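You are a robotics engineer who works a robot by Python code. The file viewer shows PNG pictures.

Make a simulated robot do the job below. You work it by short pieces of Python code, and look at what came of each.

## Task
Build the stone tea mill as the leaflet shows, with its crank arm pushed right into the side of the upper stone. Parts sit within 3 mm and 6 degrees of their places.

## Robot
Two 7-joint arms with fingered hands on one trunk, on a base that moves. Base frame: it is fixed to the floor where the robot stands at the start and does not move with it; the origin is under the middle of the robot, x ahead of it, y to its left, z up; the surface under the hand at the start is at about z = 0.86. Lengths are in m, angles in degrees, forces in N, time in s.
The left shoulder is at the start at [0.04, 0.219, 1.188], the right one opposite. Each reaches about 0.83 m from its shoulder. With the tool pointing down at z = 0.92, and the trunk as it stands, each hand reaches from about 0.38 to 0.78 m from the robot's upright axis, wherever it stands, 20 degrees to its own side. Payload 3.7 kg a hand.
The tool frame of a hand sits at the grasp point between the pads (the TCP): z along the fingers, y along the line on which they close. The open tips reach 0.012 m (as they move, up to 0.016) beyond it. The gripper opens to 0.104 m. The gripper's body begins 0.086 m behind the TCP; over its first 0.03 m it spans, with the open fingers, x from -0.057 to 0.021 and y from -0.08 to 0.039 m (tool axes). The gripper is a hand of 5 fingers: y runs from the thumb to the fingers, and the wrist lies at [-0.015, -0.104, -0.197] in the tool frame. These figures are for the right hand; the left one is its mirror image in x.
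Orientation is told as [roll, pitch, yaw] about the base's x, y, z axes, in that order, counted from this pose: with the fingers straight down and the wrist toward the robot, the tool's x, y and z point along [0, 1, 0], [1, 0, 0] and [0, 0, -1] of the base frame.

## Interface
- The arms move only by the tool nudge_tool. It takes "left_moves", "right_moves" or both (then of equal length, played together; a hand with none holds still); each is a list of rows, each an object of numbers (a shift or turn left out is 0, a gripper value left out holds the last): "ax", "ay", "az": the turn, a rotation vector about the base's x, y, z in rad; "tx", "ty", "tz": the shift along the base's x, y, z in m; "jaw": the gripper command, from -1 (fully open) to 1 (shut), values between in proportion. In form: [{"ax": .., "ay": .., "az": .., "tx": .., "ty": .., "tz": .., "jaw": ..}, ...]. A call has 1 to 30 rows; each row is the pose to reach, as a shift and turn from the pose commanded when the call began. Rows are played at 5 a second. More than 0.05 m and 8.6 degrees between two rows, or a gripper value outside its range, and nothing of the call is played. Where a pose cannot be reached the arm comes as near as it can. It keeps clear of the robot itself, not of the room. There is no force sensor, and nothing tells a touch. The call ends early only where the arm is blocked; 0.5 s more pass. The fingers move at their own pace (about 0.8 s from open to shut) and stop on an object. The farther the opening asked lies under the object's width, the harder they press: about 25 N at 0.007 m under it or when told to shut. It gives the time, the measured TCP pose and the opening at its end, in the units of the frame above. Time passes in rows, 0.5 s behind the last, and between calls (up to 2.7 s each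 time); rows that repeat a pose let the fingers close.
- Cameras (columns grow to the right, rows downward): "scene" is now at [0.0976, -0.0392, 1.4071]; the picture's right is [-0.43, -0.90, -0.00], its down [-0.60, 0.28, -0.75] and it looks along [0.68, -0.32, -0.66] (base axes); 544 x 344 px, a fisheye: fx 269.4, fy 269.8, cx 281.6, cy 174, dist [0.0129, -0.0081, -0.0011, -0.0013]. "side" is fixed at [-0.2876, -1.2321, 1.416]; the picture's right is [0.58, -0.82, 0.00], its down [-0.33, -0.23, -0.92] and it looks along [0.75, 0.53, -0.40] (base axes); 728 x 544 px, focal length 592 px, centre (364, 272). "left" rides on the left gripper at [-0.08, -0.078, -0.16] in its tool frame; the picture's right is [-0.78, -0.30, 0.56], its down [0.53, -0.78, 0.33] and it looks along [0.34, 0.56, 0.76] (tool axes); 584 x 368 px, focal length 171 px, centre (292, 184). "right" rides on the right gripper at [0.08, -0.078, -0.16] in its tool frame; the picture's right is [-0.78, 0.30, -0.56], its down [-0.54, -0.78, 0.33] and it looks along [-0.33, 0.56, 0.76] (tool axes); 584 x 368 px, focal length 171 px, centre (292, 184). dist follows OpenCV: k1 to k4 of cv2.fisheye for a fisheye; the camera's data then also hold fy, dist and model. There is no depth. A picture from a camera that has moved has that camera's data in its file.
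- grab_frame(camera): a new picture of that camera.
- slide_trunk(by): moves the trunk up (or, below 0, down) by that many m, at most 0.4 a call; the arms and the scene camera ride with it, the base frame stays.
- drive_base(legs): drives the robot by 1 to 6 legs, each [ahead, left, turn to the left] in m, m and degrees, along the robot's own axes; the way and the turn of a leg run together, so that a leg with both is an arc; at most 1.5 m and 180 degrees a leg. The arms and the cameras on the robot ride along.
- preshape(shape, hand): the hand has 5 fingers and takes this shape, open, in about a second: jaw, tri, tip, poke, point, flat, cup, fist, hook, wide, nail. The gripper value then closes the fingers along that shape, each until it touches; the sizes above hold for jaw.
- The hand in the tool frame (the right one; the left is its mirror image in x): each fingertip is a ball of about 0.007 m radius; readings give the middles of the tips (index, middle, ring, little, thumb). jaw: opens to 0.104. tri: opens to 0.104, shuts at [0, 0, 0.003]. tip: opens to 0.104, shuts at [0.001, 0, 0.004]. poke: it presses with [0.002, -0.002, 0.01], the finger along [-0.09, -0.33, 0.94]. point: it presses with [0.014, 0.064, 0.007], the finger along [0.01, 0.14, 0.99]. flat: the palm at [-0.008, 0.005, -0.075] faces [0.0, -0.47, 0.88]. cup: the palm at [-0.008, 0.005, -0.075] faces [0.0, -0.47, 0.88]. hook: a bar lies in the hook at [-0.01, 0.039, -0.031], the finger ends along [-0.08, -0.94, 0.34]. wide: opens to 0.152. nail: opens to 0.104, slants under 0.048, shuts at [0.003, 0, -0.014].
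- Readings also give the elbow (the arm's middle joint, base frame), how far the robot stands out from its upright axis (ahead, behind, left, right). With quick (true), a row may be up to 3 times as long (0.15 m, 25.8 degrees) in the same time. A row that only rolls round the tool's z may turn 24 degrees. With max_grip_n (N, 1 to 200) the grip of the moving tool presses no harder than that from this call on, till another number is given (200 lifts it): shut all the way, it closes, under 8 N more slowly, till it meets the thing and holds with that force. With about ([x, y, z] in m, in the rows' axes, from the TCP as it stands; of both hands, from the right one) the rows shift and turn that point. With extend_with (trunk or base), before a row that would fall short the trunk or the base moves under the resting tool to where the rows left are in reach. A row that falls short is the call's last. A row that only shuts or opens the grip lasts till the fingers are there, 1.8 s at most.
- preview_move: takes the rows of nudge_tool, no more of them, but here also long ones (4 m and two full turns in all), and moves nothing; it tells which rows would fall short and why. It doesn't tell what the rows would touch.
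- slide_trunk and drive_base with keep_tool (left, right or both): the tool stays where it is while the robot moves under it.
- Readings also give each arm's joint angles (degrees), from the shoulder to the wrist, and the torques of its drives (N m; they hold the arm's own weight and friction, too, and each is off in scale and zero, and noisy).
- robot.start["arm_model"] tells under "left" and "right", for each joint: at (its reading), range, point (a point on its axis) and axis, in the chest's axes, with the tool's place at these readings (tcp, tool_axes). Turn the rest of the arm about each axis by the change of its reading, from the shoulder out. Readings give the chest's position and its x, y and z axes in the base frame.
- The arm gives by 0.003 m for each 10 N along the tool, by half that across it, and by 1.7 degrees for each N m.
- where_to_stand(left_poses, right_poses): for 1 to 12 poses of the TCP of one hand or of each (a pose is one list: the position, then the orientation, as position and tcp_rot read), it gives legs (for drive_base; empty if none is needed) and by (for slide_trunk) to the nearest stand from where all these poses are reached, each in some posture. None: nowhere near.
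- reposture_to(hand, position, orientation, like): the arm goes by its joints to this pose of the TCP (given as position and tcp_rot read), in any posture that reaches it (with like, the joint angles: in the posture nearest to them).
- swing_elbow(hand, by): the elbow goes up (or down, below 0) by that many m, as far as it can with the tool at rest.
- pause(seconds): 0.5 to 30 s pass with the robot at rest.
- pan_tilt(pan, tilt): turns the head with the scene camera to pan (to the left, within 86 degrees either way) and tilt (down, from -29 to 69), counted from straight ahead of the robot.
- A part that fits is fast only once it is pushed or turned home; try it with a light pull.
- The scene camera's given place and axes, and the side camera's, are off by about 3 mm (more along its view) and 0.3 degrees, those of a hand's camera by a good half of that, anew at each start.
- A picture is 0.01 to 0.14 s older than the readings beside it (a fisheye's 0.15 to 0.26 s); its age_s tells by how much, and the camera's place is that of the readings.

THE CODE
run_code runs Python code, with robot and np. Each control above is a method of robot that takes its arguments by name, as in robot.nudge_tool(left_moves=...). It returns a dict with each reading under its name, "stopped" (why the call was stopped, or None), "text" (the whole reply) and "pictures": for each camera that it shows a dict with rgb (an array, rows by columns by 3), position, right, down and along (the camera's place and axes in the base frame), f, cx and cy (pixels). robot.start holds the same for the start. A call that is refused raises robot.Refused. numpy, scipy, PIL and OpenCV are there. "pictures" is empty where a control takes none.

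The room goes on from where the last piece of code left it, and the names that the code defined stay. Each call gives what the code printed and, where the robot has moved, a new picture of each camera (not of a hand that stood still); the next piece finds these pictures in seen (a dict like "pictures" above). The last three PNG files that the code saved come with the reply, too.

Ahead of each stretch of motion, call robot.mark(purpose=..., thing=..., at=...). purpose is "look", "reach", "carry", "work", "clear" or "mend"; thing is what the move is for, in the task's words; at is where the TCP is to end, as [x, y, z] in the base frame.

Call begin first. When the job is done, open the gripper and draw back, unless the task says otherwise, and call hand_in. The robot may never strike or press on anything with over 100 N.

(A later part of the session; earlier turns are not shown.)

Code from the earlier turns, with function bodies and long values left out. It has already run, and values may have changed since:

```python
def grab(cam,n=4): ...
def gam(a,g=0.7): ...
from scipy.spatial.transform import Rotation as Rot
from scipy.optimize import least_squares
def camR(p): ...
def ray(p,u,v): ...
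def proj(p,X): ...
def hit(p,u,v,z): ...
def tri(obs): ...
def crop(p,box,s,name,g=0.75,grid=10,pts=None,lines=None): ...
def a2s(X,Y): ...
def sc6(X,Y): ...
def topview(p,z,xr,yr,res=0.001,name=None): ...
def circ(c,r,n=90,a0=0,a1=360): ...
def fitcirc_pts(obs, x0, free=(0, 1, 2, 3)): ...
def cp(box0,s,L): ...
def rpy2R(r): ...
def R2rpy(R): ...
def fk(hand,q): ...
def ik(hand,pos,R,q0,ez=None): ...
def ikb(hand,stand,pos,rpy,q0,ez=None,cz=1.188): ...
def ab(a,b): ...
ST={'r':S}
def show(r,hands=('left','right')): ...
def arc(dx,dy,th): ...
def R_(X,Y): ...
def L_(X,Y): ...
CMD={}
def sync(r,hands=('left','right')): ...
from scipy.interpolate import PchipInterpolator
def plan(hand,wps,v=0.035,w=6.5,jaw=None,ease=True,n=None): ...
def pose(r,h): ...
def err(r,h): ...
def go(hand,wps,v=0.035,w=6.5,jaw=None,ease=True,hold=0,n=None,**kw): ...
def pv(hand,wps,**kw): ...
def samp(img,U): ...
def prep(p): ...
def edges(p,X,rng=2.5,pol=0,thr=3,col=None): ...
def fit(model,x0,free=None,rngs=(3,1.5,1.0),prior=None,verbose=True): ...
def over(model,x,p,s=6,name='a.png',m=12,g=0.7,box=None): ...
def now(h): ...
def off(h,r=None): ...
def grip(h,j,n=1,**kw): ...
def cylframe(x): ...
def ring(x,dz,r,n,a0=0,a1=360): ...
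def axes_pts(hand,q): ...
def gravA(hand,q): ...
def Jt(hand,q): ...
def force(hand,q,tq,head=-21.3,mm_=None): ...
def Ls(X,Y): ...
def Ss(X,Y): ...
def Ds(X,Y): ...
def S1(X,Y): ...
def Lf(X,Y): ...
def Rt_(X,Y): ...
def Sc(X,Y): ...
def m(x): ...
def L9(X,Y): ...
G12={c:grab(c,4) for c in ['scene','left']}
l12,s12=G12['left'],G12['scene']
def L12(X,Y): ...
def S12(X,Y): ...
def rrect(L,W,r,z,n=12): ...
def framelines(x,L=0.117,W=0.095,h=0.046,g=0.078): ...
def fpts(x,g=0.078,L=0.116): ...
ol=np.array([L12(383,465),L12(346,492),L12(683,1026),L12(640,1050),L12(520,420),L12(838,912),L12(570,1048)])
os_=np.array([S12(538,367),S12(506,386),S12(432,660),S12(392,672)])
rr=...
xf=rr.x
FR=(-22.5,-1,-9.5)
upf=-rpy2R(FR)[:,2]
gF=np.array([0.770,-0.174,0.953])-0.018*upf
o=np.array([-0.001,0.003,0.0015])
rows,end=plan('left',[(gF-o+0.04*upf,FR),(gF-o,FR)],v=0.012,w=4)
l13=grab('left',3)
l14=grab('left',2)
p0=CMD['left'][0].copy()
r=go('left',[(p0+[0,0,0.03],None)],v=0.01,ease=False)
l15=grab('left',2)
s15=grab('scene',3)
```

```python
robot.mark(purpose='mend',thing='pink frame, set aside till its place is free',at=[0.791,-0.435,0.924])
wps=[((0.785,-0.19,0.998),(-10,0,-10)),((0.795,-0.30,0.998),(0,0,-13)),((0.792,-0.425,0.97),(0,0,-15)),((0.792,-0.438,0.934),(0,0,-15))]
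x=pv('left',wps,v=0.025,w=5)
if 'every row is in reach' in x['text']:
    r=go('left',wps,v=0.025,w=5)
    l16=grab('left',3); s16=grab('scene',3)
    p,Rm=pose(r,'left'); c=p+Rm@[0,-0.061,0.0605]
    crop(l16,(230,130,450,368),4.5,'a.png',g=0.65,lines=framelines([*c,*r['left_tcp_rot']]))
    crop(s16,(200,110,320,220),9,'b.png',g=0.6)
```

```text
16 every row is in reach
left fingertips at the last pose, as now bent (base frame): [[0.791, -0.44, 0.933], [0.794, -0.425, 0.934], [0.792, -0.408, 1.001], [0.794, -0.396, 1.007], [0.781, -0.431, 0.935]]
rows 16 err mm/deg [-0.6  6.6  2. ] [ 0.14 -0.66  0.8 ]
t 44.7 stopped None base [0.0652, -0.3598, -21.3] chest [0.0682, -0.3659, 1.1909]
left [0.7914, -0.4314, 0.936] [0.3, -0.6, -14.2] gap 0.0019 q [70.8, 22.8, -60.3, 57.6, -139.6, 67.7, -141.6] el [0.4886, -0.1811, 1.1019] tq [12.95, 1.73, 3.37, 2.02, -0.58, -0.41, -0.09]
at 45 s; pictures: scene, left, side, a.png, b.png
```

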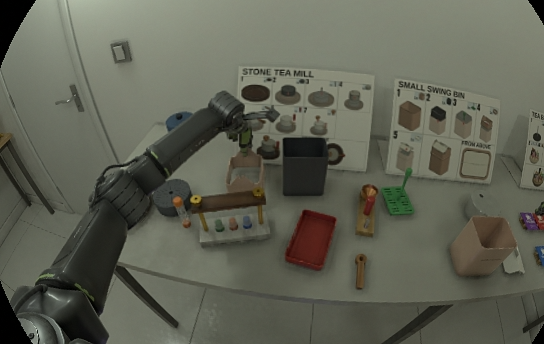

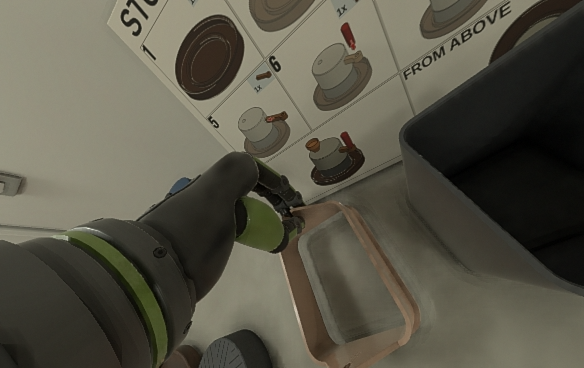

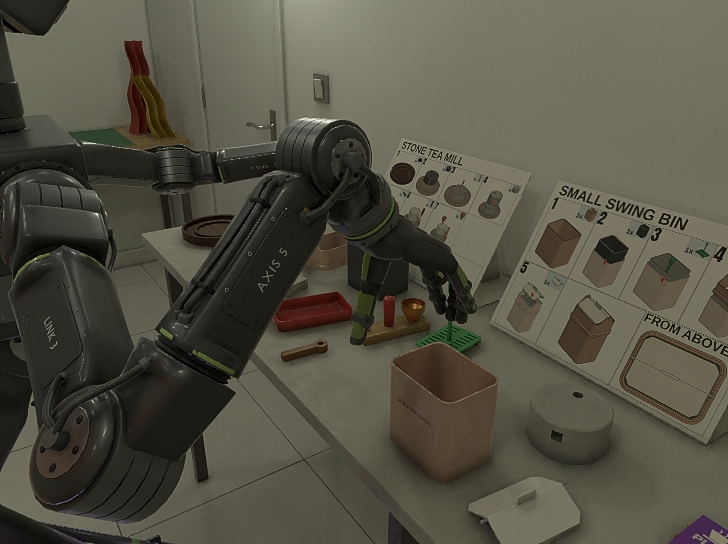

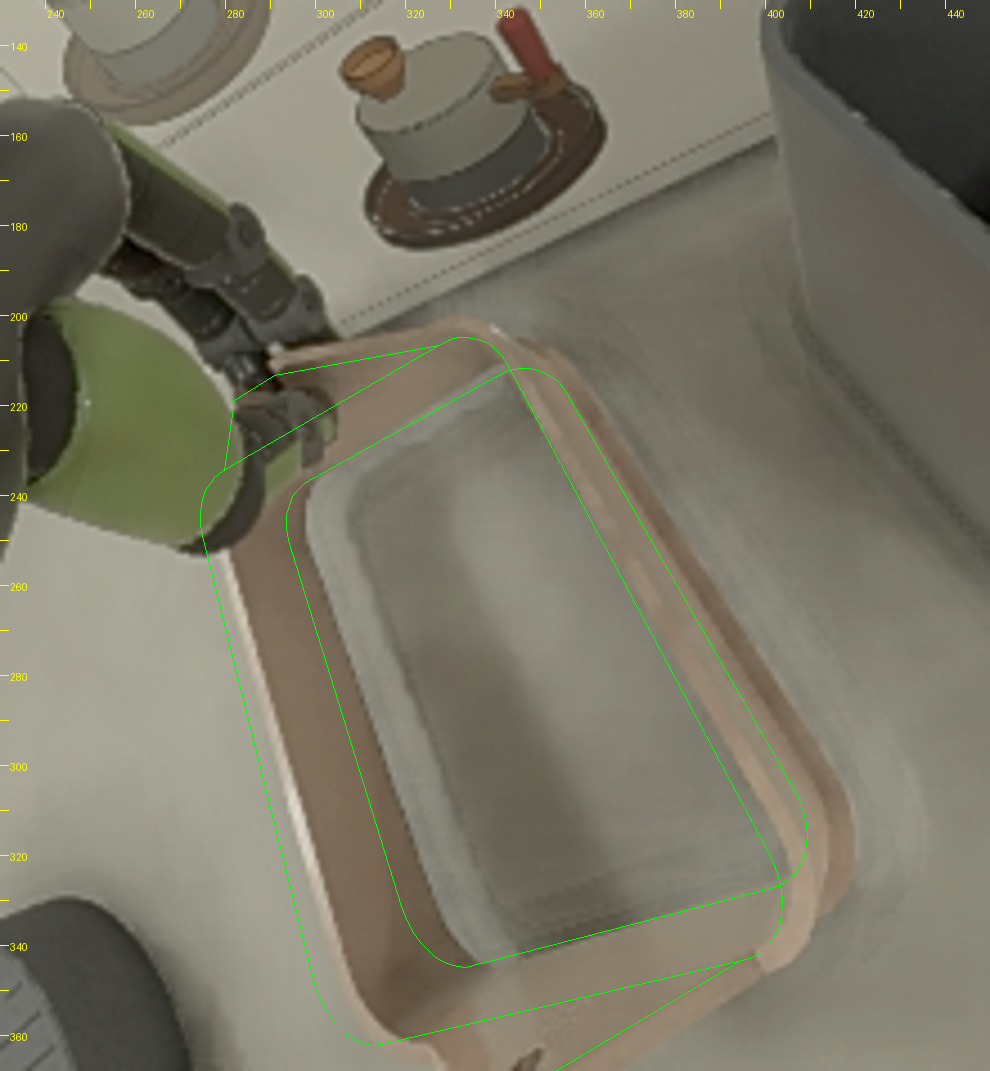

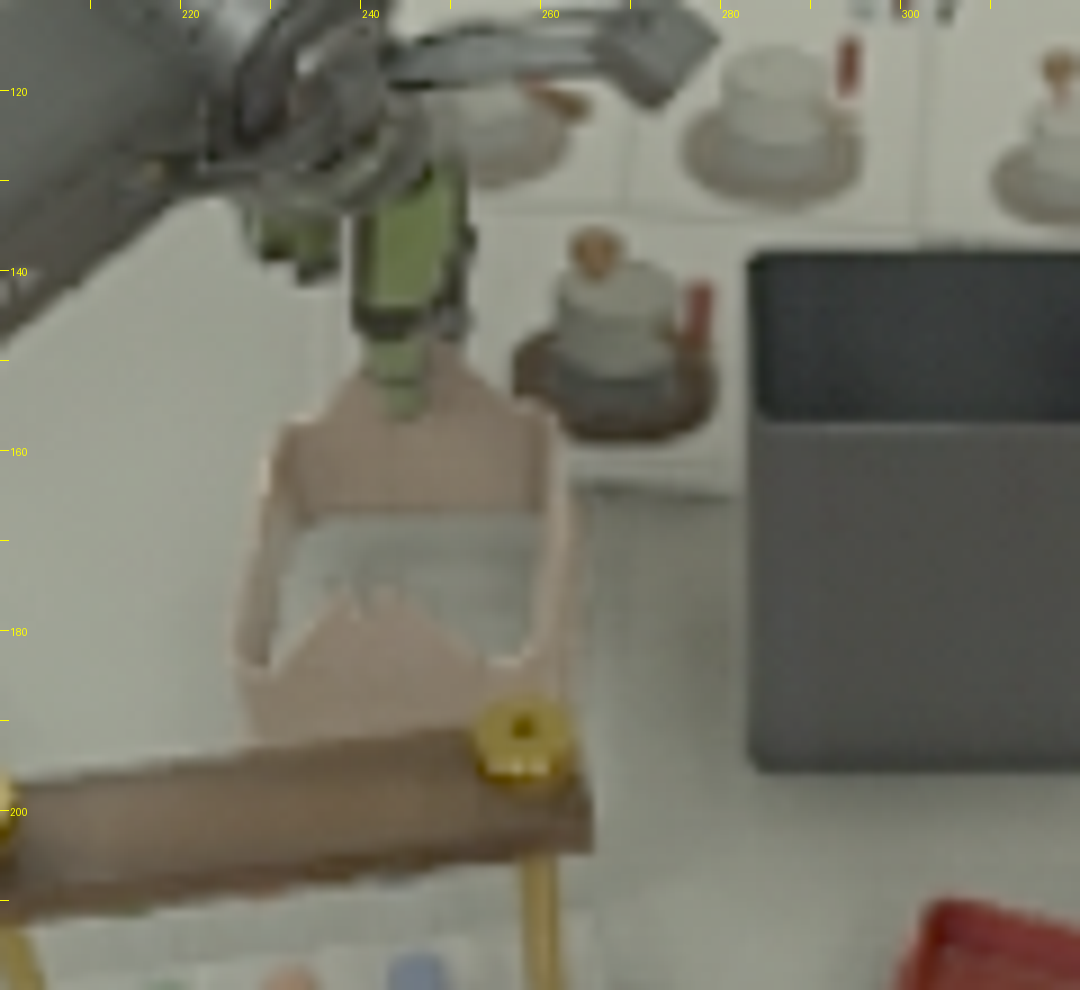

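```python
p0=CMD['left'][0].copy()
r=go('left',[(p0+[0,0,-0.0125],None)],v=0.005,ease=False)
print(force('left',r['left_joint angles'],r['left_joint torques']))
r=grip('left',0.4)
robot.mark(purpose='clear',thing='pink frame',at=[0.74,-0.40,1.05])
p0=CMD['left'][0].copy()
r=go('left',[(p0+[-0.002,0,0.04],None),((0.74,-0.40,1.05),None)],v=0.03)
def Rflat(hand,head,tilt):
    # fingers down, palm toward the other hand, thumb side forward; tilt = fingers lean inward
    s=1 if hand=='left' else -1
    lf_=Rot.from_euler('z',head,degrees=True).apply([0,1,0]); inn=-s*lf_; t=np.radians(tilt)
    f=np.array([0,0,-1.])*np.cos(t)+inn*np.sin(t); n=inn*np.cos(t)+np.array([0,0,1.])*np.sin(t)
    c,d=0.882,0.471
    y=c*f-d*n; z=d*f+c*n; y/=np.linalg.norm(y); z/=np.linalg.norm(z)
    return np.stack([np.cross(y,z),y,z],1)
def ikR(hand,stand,pos,R,q0,ez=None,cz=1.188): return ikb(hand,stand,pos,R2rpy(R),q0,ez,cz)
tip=np.array([0,0.105,-0.02])
for nm,cen,stb in [('lower',(0.7086,-0.2044,0.885),-0.22),('tray',(0.718,-0.043,0.90),-0.22),('upper',(0.4255,-1.0765,0.89),-1.19),('upper hi',(0.4255,-1.0765,1.05),-1.19)]:
    st=[*ab(-0.32,stb),-21]
    for hand,q0 in [('left',[90,30,-90,80,-100,50,0.]),('right',[90,30,-90,80,100,-50,0.])]:
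        s=1 if hand=='left' else -1
        for hd in (-21,-60,20):
            R=Rflat(hand,hd,10); pos=np.array(cen)+s*0.061*Rot.from_euler('z',hd,degrees=True).apply([0,1,0])-R@tip
            print(nm,hand,hd,pos.round(3),R2rpy(R).round(0),ikR(hand,st,pos,R,q0,1.17))
```

```text
rows 3 err mm/deg [-2.   5.3  1.5] [ 0.14 -0.66  0.8 ]
t 45.7 stopped None base [0.0652, -0.3598, -21.3] chest [0.0683, -0.3659, 1.1909]
left [0.79, -0.4327, 0.923] [0.3, -0.6, -14.2] gap 0.0031 q [69.5, 22.9, -60.8, 57.7, -140.2, 66.4, -140.9] el [0.4905, -0.1771, 1.0952] tq [12.54, 1.51, 3.4, 2.36, -0.72, -0.44, -0.03]
(array([-1.6, -1. ,  0.9]), array([ 0.02,  0.13, -0.61,  0.62, -0.14, -0.01, -0.06]))
err [-2.1  5.   2. ] [ 0.14 -0.66  0.8 ]
t 47.2 stopped None base [0.0652, -0.3598, -21.3] chest [0.0682, -0.3659, 1.1909]
left [0.7899, -0.433, 0.9235] [0.3, -0.6, -14.2] gap 0.0317 q [69.6, 22.8, -60.8, 57.7, -140.1, 66.5, -140.9] el [0.4861, -0.1799, 1.0984] tq [12.27, 1.91, 3.15, 1.97, -0.61, -0.45, -0.07]
[[-0.0079, 0.0216, 0.0036], [0.0098, 0.0231, 0.0043], [0.024, -0.0068, -0.0565], [0.0357, -0.0082, -0.062], [0.0001, -0.0233, 0.0038]]
rows 7 err mm/deg [-1.7  6.3  4.3] [ 0.34 -0.29  0.8 ]
t 49.1 stopped None base [0.0652, -0.3598, -21.4] chest [0.0705, -0.3636, 1.1941]
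left [0.7383, -0.3937, 1.0543] [0.4, -0.2, -14.2] gap 0.0317 q [75.6, 32.9, -54.5, 80.7, -134.7, 87.5, -138.0] el [0.4908, -0.1261, 1.1352] tq [11.47, 1.74, 3.64, 1.2, -0.64, -0.28, -0.13]
lower left -21 [ 0.712 -0.196  0.979] [ 0. 72. 69.] (array([ 87.,  23., -94.,  76., -68.,  57., -45.]), np.float64(0.0), array([0.656, 0.229, 1.17 ]))
lower left -60 [ 0.717 -0.2    0.979] [-0. 72. 30.] (array([  85.,  -10.,  -83.,    7.,  -66.,   98., -110.]), np.float64(0.001), array([0.6  , 0.058, 1.163]))
lower left 20 [ 0.705 -0.196  0.979] [ -0.  72. 110.] (array([  87.,   24.,  -95.,  101., -113.,   54.,   34.]), np.float64(0.0), array([0.656, 0.236, 1.17 ]))
lower right -21 [ 0.705 -0.213  0.979] [   0.   72. -111.] (array([ 86.,  39., -93.,  81., 117., -62., 123.]), np.float64(0.0), array([ 0.356, -0.437,  1.17 ]))
lower right -60 [ 0.7   -0.209  0.979] [   0.   72. -150.] (array([ 121.,   29., -144.,  104.,  126.,  -16.,  169.]), np.float64(0.004), array([ 0.364, -0.396,  1.321]))
lower right 20 [ 0.712 -0.213  0.979] [ -0.  72. -70.] (array([ 87.,  10., -98.,  27., 128., -98.,  66.]), np.float64(0.0), array([ 0.462, -0.32 ,  1.17 ]))
tray left -21 [ 0.721 -0.034  0.994] [ 0. 72. 69.] (array([ 85.,  50., -90.,  95., -66.,  64., -52.]), np.float64(0.0), array([0.625, 0.374, 1.17 ]))
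tray left -60 [ 0.726 -0.038  0.994] [-0. 72. 30.] (array([ 86.,  30., -90.,  60., -58.,  93., -99.]), np.float64(0.0), array([0.654, 0.268, 1.17 ]))
tray left 20 [ 0.715 -0.034  0.994] [ -0.  72. 110.] (array([  85.,   55.,  -91.,  121., -107.,   54.,   21.]), np.float64(0.0), array([0.612, 0.397, 1.17 ]))
tray right -21 [ 0.715 -0.052  0.994] [   0.   72. -111.] (array([ 86.,  23., -91.,  88., 104., -56., 150.]), np.float64(0.0), array([ 0.421, -0.38 ,  1.17 ]))
tray right -60 [ 0.71  -0.048  0.994] [   0.   72. -150.] (array([ 128.,    0., -144.,  103.,  154.,   -7.,  169.]), np.float64(0.0063), array([ 0.427, -0.255,  1.374]))
tray right 20 [ 0.721 -0.052  0.994] [ -0.  72. -70.] (array([ 87.,   3., -90.,  44., 123., -88.,  88.]), np.float64(0.0), array([ 0.479, -0.284,  1.17 ]))
upper left -21 [ 0.429 -1.068  0.984] [ 0. 72. 69.] (array([ 87.,  24., -93.,  64., -62.,  64., -58.]), np.float64(0.0), array([ 0.311, -0.673,  1.17 ]))
upper left -60 [ 0.434 -1.072  0.984] [-0. 72. 30.] (array([  87.,   -4.,  -99.,    8.,  -51.,   96., -114.]), np.float64(0.0142), array([ 0.272, -0.821,  1.168]))
upper left 20 [ 0.422 -1.068  0.984] [ -0.  72. 110.] (array([  87.,   30.,  -94.,   94., -104.,   52.,   19.]), np.float64(0.0), array([ 0.309, -0.638,  1.17 ]))
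upper right -21 [ 0.422 -1.085  0.984] [   0.   72. -111.] (array([ 86.,  25., -92.,  64., 118., -65., 121.]), np.float64(0.0), array([ 0.069, -1.294,  1.17 ]))
upper right -60 [ 0.417 -1.081  0.984] [   0.   72. -150.] (array([ 119.,   15., -144.,   92.,  135.,  -15.,  169.]), np.float64(0.0013), array([ 0.069, -1.246,  1.326]))
upper right 20 [ 0.429 -1.085  0.984] [ -0.  72. -70.] (array([  84.,   -4.,  -44.,    8.,   74., -100.,   64.]), np.float64(0.0157), array([ 0.143, -1.157,  1.17 ]))
upper hi left -21 [ 0.429 -1.068  1.144] [ 0. 72. 69.] (array([ 84.,  16., -50.,  59., -89.,  97., -47.]), np.float64(0.0), array([ 0.307, -0.714,  1.17 ]))
upper hi left -60 [ 0.434 -1.072  1.144] [-0. 72. 30.] (array([ 102.,   -3., -100.,    7.,  -44.,  107., -106.]), np.float64(0.0186), array([ 0.268, -0.817,  1.248]))
upper hi left 20 [ 0.422 -1.068  1.144] [ -0.  72. 110.] (array([  85.,   24.,  -60.,   90., -104.,   84.,   13.]), np.float64(0.0), array([ 0.311, -0.67 ,  1.17 ]))
upper hi right -21 [ 0.422 -1.085  1.144] [   0.   72. -111.] (array([ 84.,  17., -50.,  60.,  92., -97., 133.]), np.float64(0.0), array([ 0.094, -1.263,  1.17 ]))
upper hi right -60 [ 0.417 -1.081  1.144] [   0.   72. -150.] (array([ 135.,   19., -136.,   90.,  142.,  -35.,  169.]), np.float64(0.0002), array([ 0.014, -1.245,  1.393]))
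upper hi right 20 [ 0.429 -1.085  1.144] [ -0.  72. -70.] (array([  98.,   -4.,  -31.,    8.,   66., -112.,   72.]), np.float64(0.0201), array([ 0.138, -1.158,  1.249]))
at 49 s; pictures: scene, left, side
```

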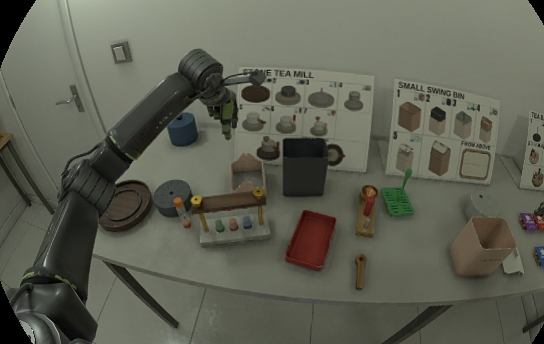

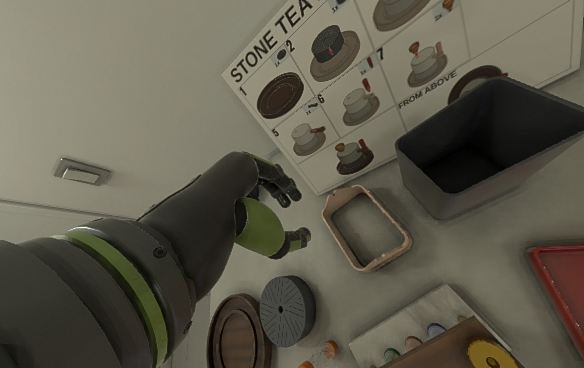

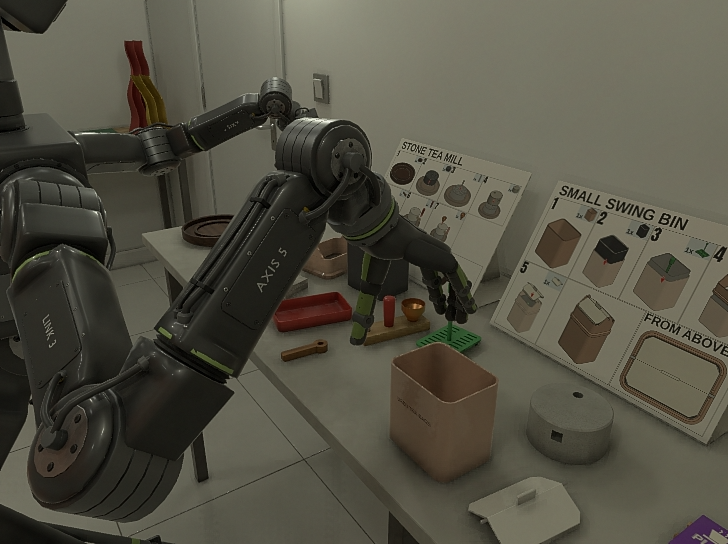

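```python
robot.mark(purpose='reach',thing='lower stone, with both hands',at=[0.712,-0.196,0.985])
r=robot.drive_base(legs=[[0.005,0.43,0]]); show(r)
r=robot.preshape(shape='flat',hand='left'); print(r['left_fingertips'],r['left_finger_gap'])
r=robot.preshape(shape='flat',hand='right'); print(r['right_fingertips'],r['right_finger_gap']); ST['r']=r; sync(r)
r=robot.pan_tilt(pan=0,tilt=48); ST['r']=r
G17={c:grab(c,3) for c in ['scene','left','right','side']}
crop(G17['side'],(100,0,420,260),4,'a.png',g=0.6)
```

```text
t 52.3 stopped None base [0.2348, 0.0456, -21.7] chest [0.2344, 0.0423, 1.1934]
left [0.9037, 0.0146, 1.0529] [0.4, -0.2, -14.0] gap 0.0317 q [75.6, 32.9, -54.6, 80.5, -134.6, 87.5, -138.1] el [0.6575, 0.282, 1.1372] tq [11.59, 1.1, 3.96, 1.28, -0.75, -0.32, -0.07]
right [0.3769, -0.5288, 1.1044] [0.1, 0.1, -21.2] gap 0.1037 q [-17.0, 69.9, 57.8, 116.6, 80.5, -97.0, 9.2] el [0.061, -0.4515, 1.1011] tq [4.52, 14.5, 5.12, 0.38, -0.2, 0.9, 0.07]
[[-0.0109, 0.0945, -0.0218], [0.0107, 0.1002, -0.0128], [0.0321, 0.0908, -0.0167], [0.0551, 0.0677, -0.028], [-0.0458, 0.0535, -0.0449]] 0.0957
[[0.0103, 0.0942, -0.023], [-0.0106, 0.1038, -0.0166], [-0.0315, 0.0943, -0.0213], [-0.0531, 0.0721, -0.0321], [0.0481, 0.0524, -0.0446]] 0.0
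at 55 s; pictures: scene, right, left, side, a.png
```

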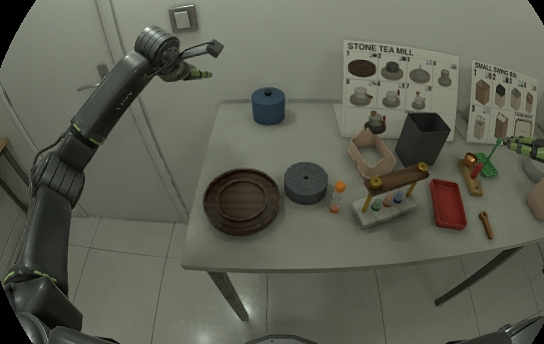

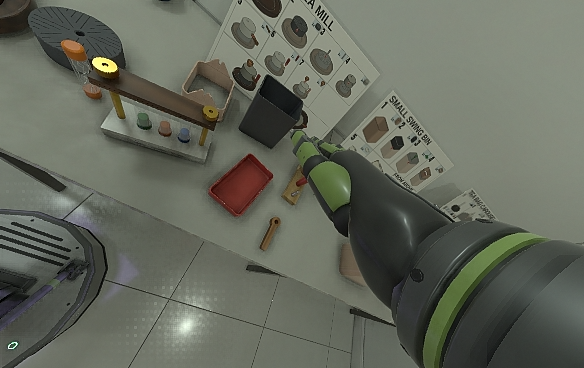

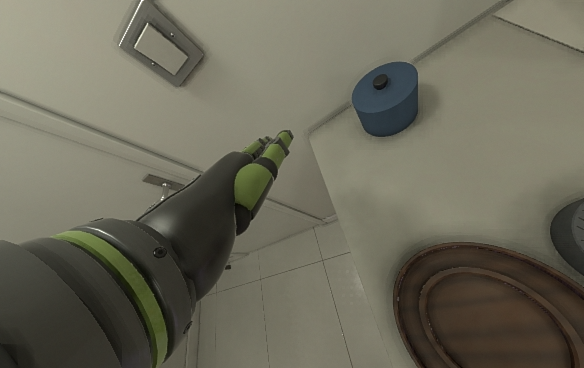

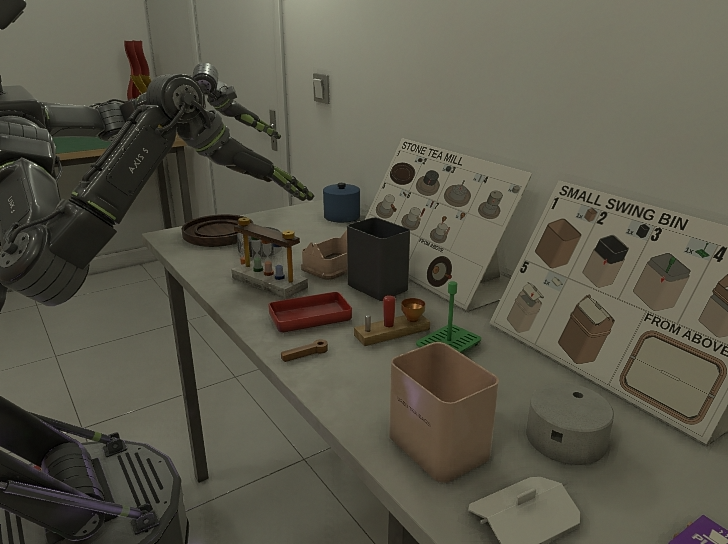

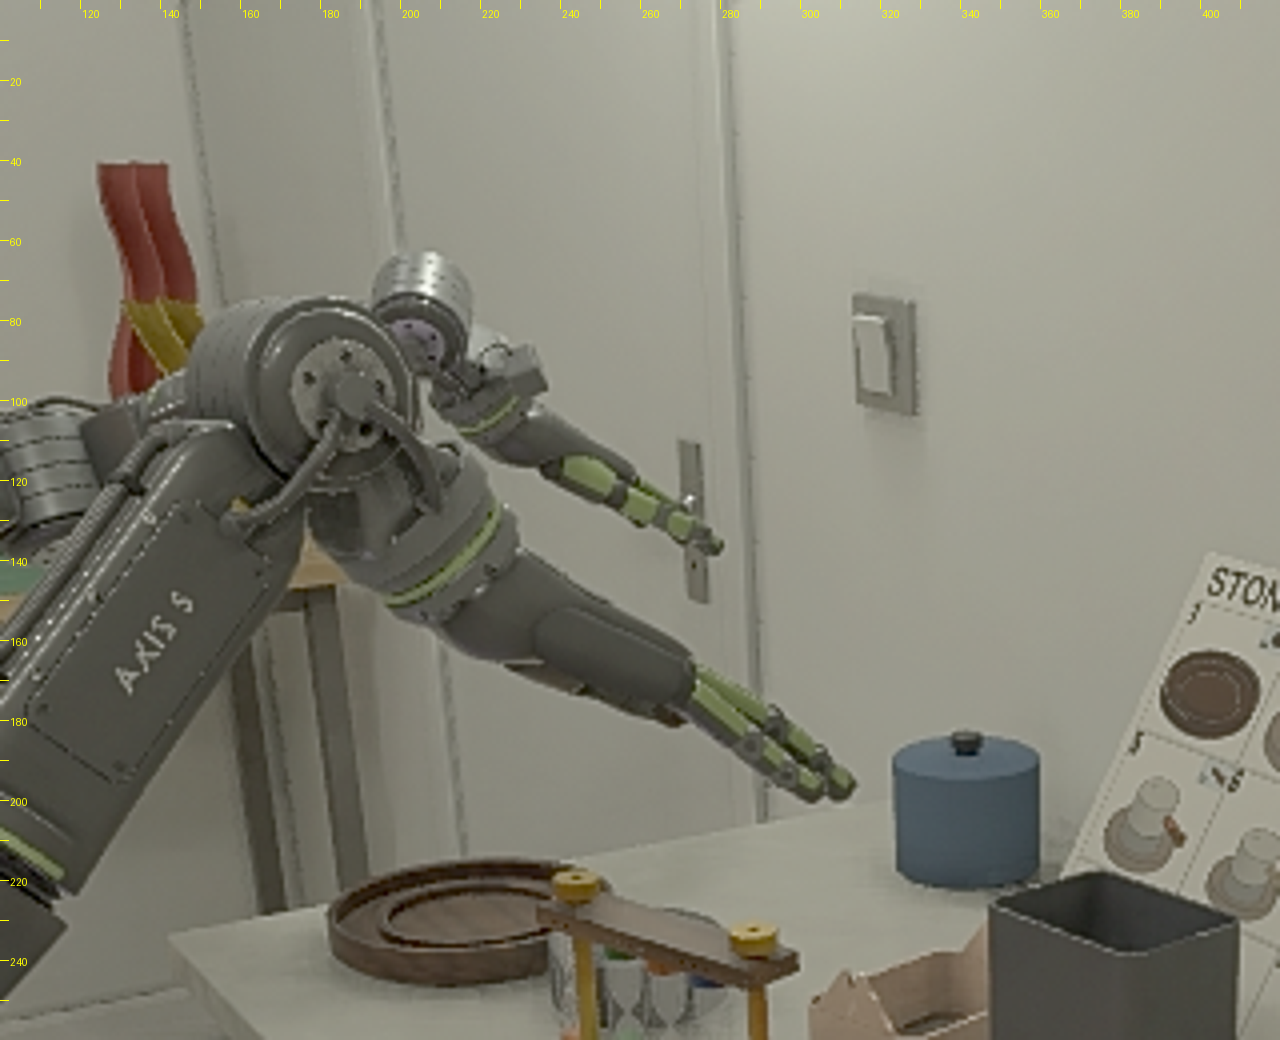

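```python
from scipy.spatial.transform import Slerp
TIP={'left':np.array([0.0107,0.1025,-0.0150]),'right':np.array([-0.0106,0.1038,-0.0166])}
def plan_pt(hand,wps,pt,N,ease=True):
    """path of the tool point pt through wps [(pos,R,weight)], N rows"""
    p0,Rc=CMD[hand]; P=[p0+Rc@pt]; W=[np.zeros(3)]; s=[0]
    for pos,Rt,wt in wps:
        P.append(np.array(pos,float)); W.append(W[-1] if Rt is None else Rot.from_matrix(Rt@Rc.T).as_rotvec()); s.append(s[-1]+wt)
    f=PchipInterpolator(s,np.c_[np.array(P),np.array(W)])
    sp=np.ones(N)
    if ease and N>=5: sp[0]=0.45; sp[1]=0.85; sp[-1]=0.35; sp[-2]=0.7
    X=f(np.cumsum(sp)/sp.sum()*s[-1]); rows=[]
    for x in X:
        Rr=Rot.from_rotvec(x[3:]).as_matrix()@Rc; d=x[:3]-Rr@pt-p0
        rows.append(dict(tx=float(d[0]),ty=float(d[1]),tz=float(d[2]),ax=float(x[3]),ay=float(x[4]),az=float(x[5])))
    A=np.array([[0]*6]+[[r_[k] for k in ('tx','ty','tz','ax','ay','az')] for r_ in rows]); D=np.diff(A,axis=0)
    print(hand,'max step',np.linalg.norm(D[:,:3],axis=1).max().round(3),np.degrees(np.linalg.norm(D[:,3:],axis=1).max()).round(1))
    return rows,(p0+d,Rr)
def part(hand,Rt,f):
    Rc=CMD[hand][1]; return Rot.from_rotvec(f*Rot.from_matrix(Rt@Rc.T).as_rotvec()).as_matrix()@Rc
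def play(plans,preview=False,**kw):
    a={h+'_moves':pl[0] for h,pl in plans.items()}
    if preview:
        r=robot.preview_move(**a); print(r['text'][:900]); return 'every row is in reach' in r['text'] and 'short' not in r['text']
    r=robot.nudge_tool(**a,**kw); ST['r']=r
    for h,pl in plans.items(): CMD[h]=pl[1]; print(h,'err',*err(r,h))
    show(r,tuple(plans))
    if r['stopped']: print('STOPPED',r['text'][:700])
    return r
def tips(r,h): 
    p,Rm=pose(r,h); return np.array(r[h+'_fingertips'])@Rm.T+p
s17,r17,l17=G17['scene'],G17['right'],G17['left']
crop(r17,(0,0,180,110),6,'a.png',pts=[(0.7086,-0.2044,0.903),(0.5731,-0.2985,0.9989),(0.6153,-0.2445,0.9625)],lines=[circ((0.7086,-0.2044,0.903),0.054)])
crop(s17,(190,140,400,250),6,'b.png',pts=[(0.7086,-0.2044,0.903),(0.5731,-0.2985,0.9989)],lines=[circ((0.7086,-0.2044,0.903),0.054),circ((0.7177,-0.0435,0.892),0.0917)])
print(ST['r']['left_fingertips'],ST['r']['right_fingertips'])
HD=-21
RL=Rflat('left',HD,15); RR=Rflat('right',HD,15)
pl={'left':plan_pt('left',[((0.80,-0.10,1.02),part('left',RL,0.65),1),((0.7086,-0.2044,0.935),RL,1)],TIP['left'],24),
    'right':plan_pt('right',[((0.58,-0.48,1.085),part('right',RR,0.5),1),((0.685,-0.36,1.04),part('right',RR,0.92),0.9),((0.70,-0.33,0.975),RR,0.45)],TIP['right'],24)}
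play(pl,preview=True)
```

```text
[[-0.012, 0.0964, -0.0241], [0.0107, 0.1061, -0.0194], [0.0326, 0.0979, -0.0239], [0.0549, 0.0755, -0.0358], [-0.0418, 0.056, -0.0464]] [[0.0123, 0.0937, -0.0227], [-0.0106, 0.1053, -0.0191], [-0.0323, 0.0967, -0.0246], [-0.0547, 0.0737, -0.0326], [0.0402, 0.0556, -0.046]]
left max step 0.029 7.4
right max step 0.026 6.4
every row is in reach
left fingertips at the last pose, as now bent (base frame): [[0.733, -0.206, 0.944], [0.71, -0.2, 0.933], [0.691, -0.189, 0.942], [0.673, -0.175, 0.966], [0.765, -0.204, 0.988]]
right fingertips at the last pose, as now bent (base frame): [[0.719, -0.34, 0.986], [0.698, -0.332, 0.974], [0.677, -0.326, 0.984], [0.655, -0.322, 1.009], [0.74, -0.364, 1.029]]
at 55 s; pictures: scene, side, a.png, b.png
```

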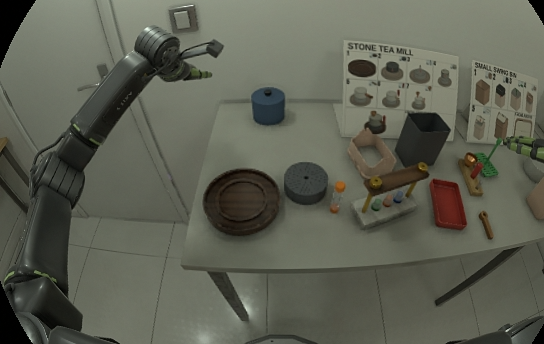

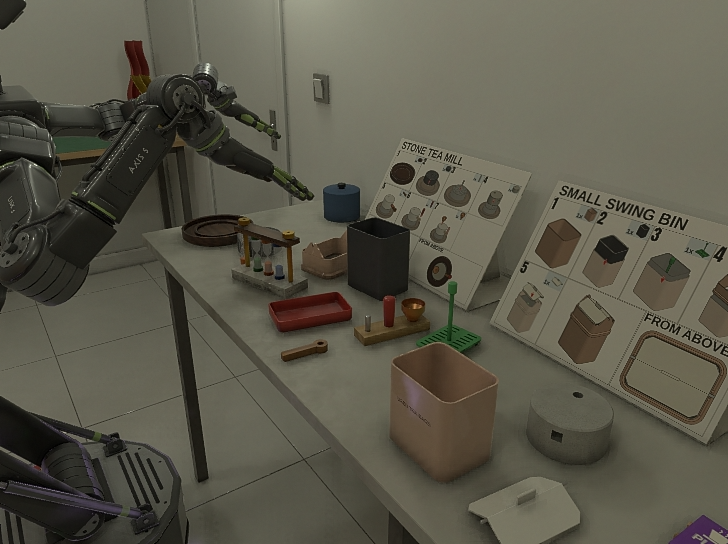

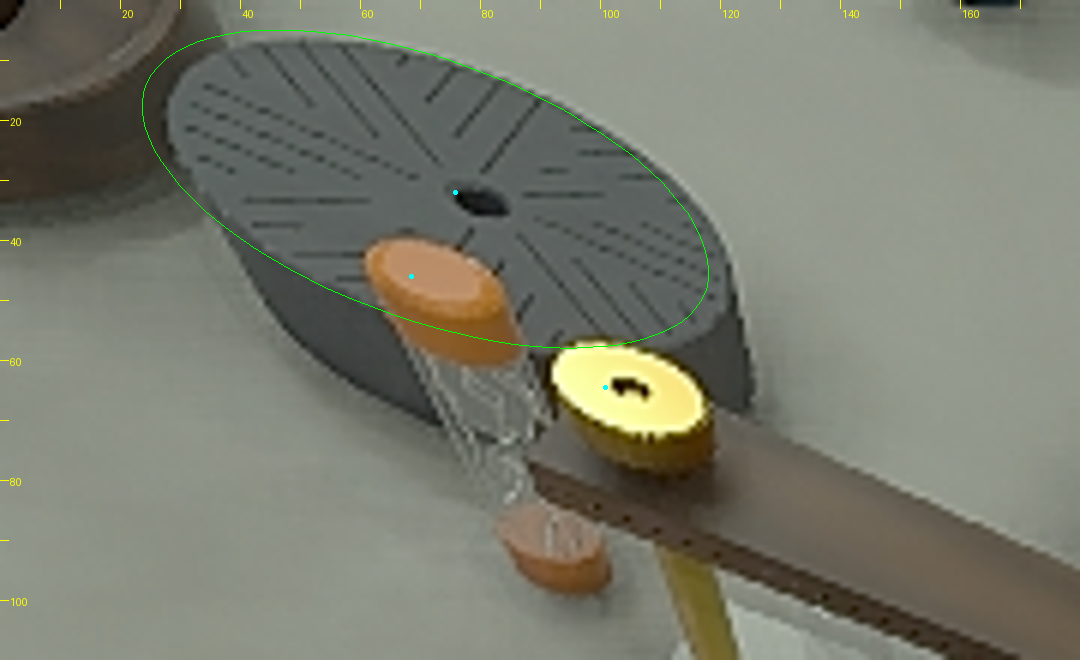

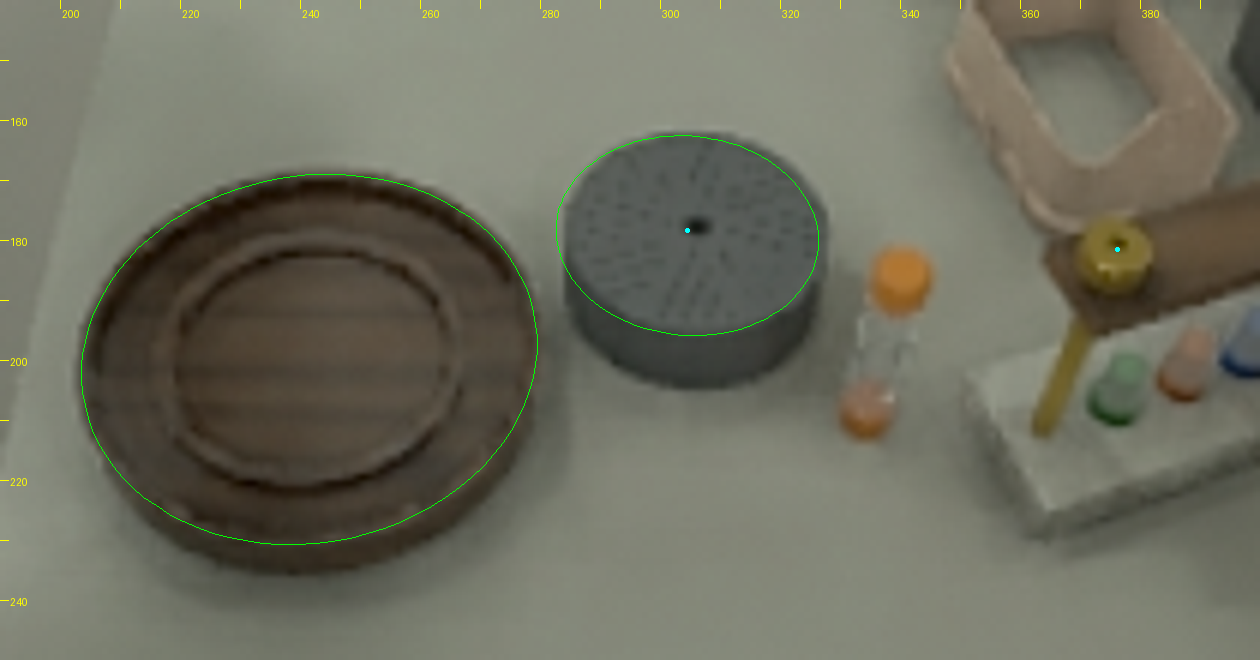

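```python
TIP={'left':np.array([0.0107,0.1057,-0.0193]),'right':np.array([-0.0107,0.1057,-0.0193])}
robot.mark(purpose='reach',thing='lower stone, with both hands',at=[0.70,-0.25,1.0])
pl={'left':plan_pt('left',[((0.80,-0.10,1.02),part('left',RL,0.65),1),((0.7086,-0.2064,0.935),RL,1)],TIP['left'],24),
    'right':plan_pt('right',[((0.58,-0.48,1.085),part('right',RR,0.5),1),((0.685,-0.36,1.04),part('right',RR,0.92),0.9),((0.70,-0.33,0.975),RR,0.45)],TIP['right'],24)}
r=play(pl)
print(tips(r,'left'),tips(r,'right'))
G18={c:grab(c,4) for c in ['scene','left','right']}
crop(G18['left'],(200,70,420,250),5.5,'a.png',g=0.65,pts=[(0.7086,-0.2044,0.903),*tips(r,'left')])
crop(G18['right'],(180,70,400,250),5.5,'b.png',g=0.65,pts=[(0.7086,-0.2044,0.903),*tips(r,'right'),*tips(r,'left')])
crop(G18['scene'],(190,60,420,250),5,'c.png',g=0.65)
```

```text
left max step 0.029 7.4
right max step 0.026 6.4
left err [ 1.  -0.3 -1.2] [0.27 0.17 0.03]
right err [-1.1  1.4  1.9] [-0.08 -0.21 -0.07]
t 61.2 stopped None base [0.2348, 0.0456, -21.7] chest [0.2351, 0.0399, 1.1949]
left [0.7043, -0.2505, 1.0324] [1.1, 76.7, 70.1] gap 0.0001 q [66.9, 11.0, -52.5, 74.5, -98.2, 80.9, -37.5] el [0.6424, 0.1677, 1.0834] tq [11.45, -0.18, 3.62, 2.42, 0.44, -0.34, -0.21]
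right [0.7242, -0.2925, 1.0755] [1.0, 76.9, -110.1] gap 0.0 q [-66.0, 145.0, 48.9, 67.5, 160.5, -64.5, 95.8] el [0.3617, -0.426, 1.2924] tq [16.03, 4.81, 5.31, -2.99, 0.58, 0.05, 0.09]
[[ 0.7297 -0.2118  0.9446]
 [ 0.7094 -0.2061  0.9337]
 [ 0.6899 -0.1959  0.9428]
 [ 0.6715 -0.182   0.9674]
 [ 0.7629 -0.2105  0.9874]] [[ 0.7194 -0.3364  0.9882]
 [ 0.6994 -0.3285  0.9772]
 [ 0.6778 -0.3238  0.9848]
 [ 0.6559 -0.318   1.011 ]
 [ 0.7412 -0.3606  1.0319]]
at 61 s; pictures: scene, right, left, side, a.png, b.png, c.png
```

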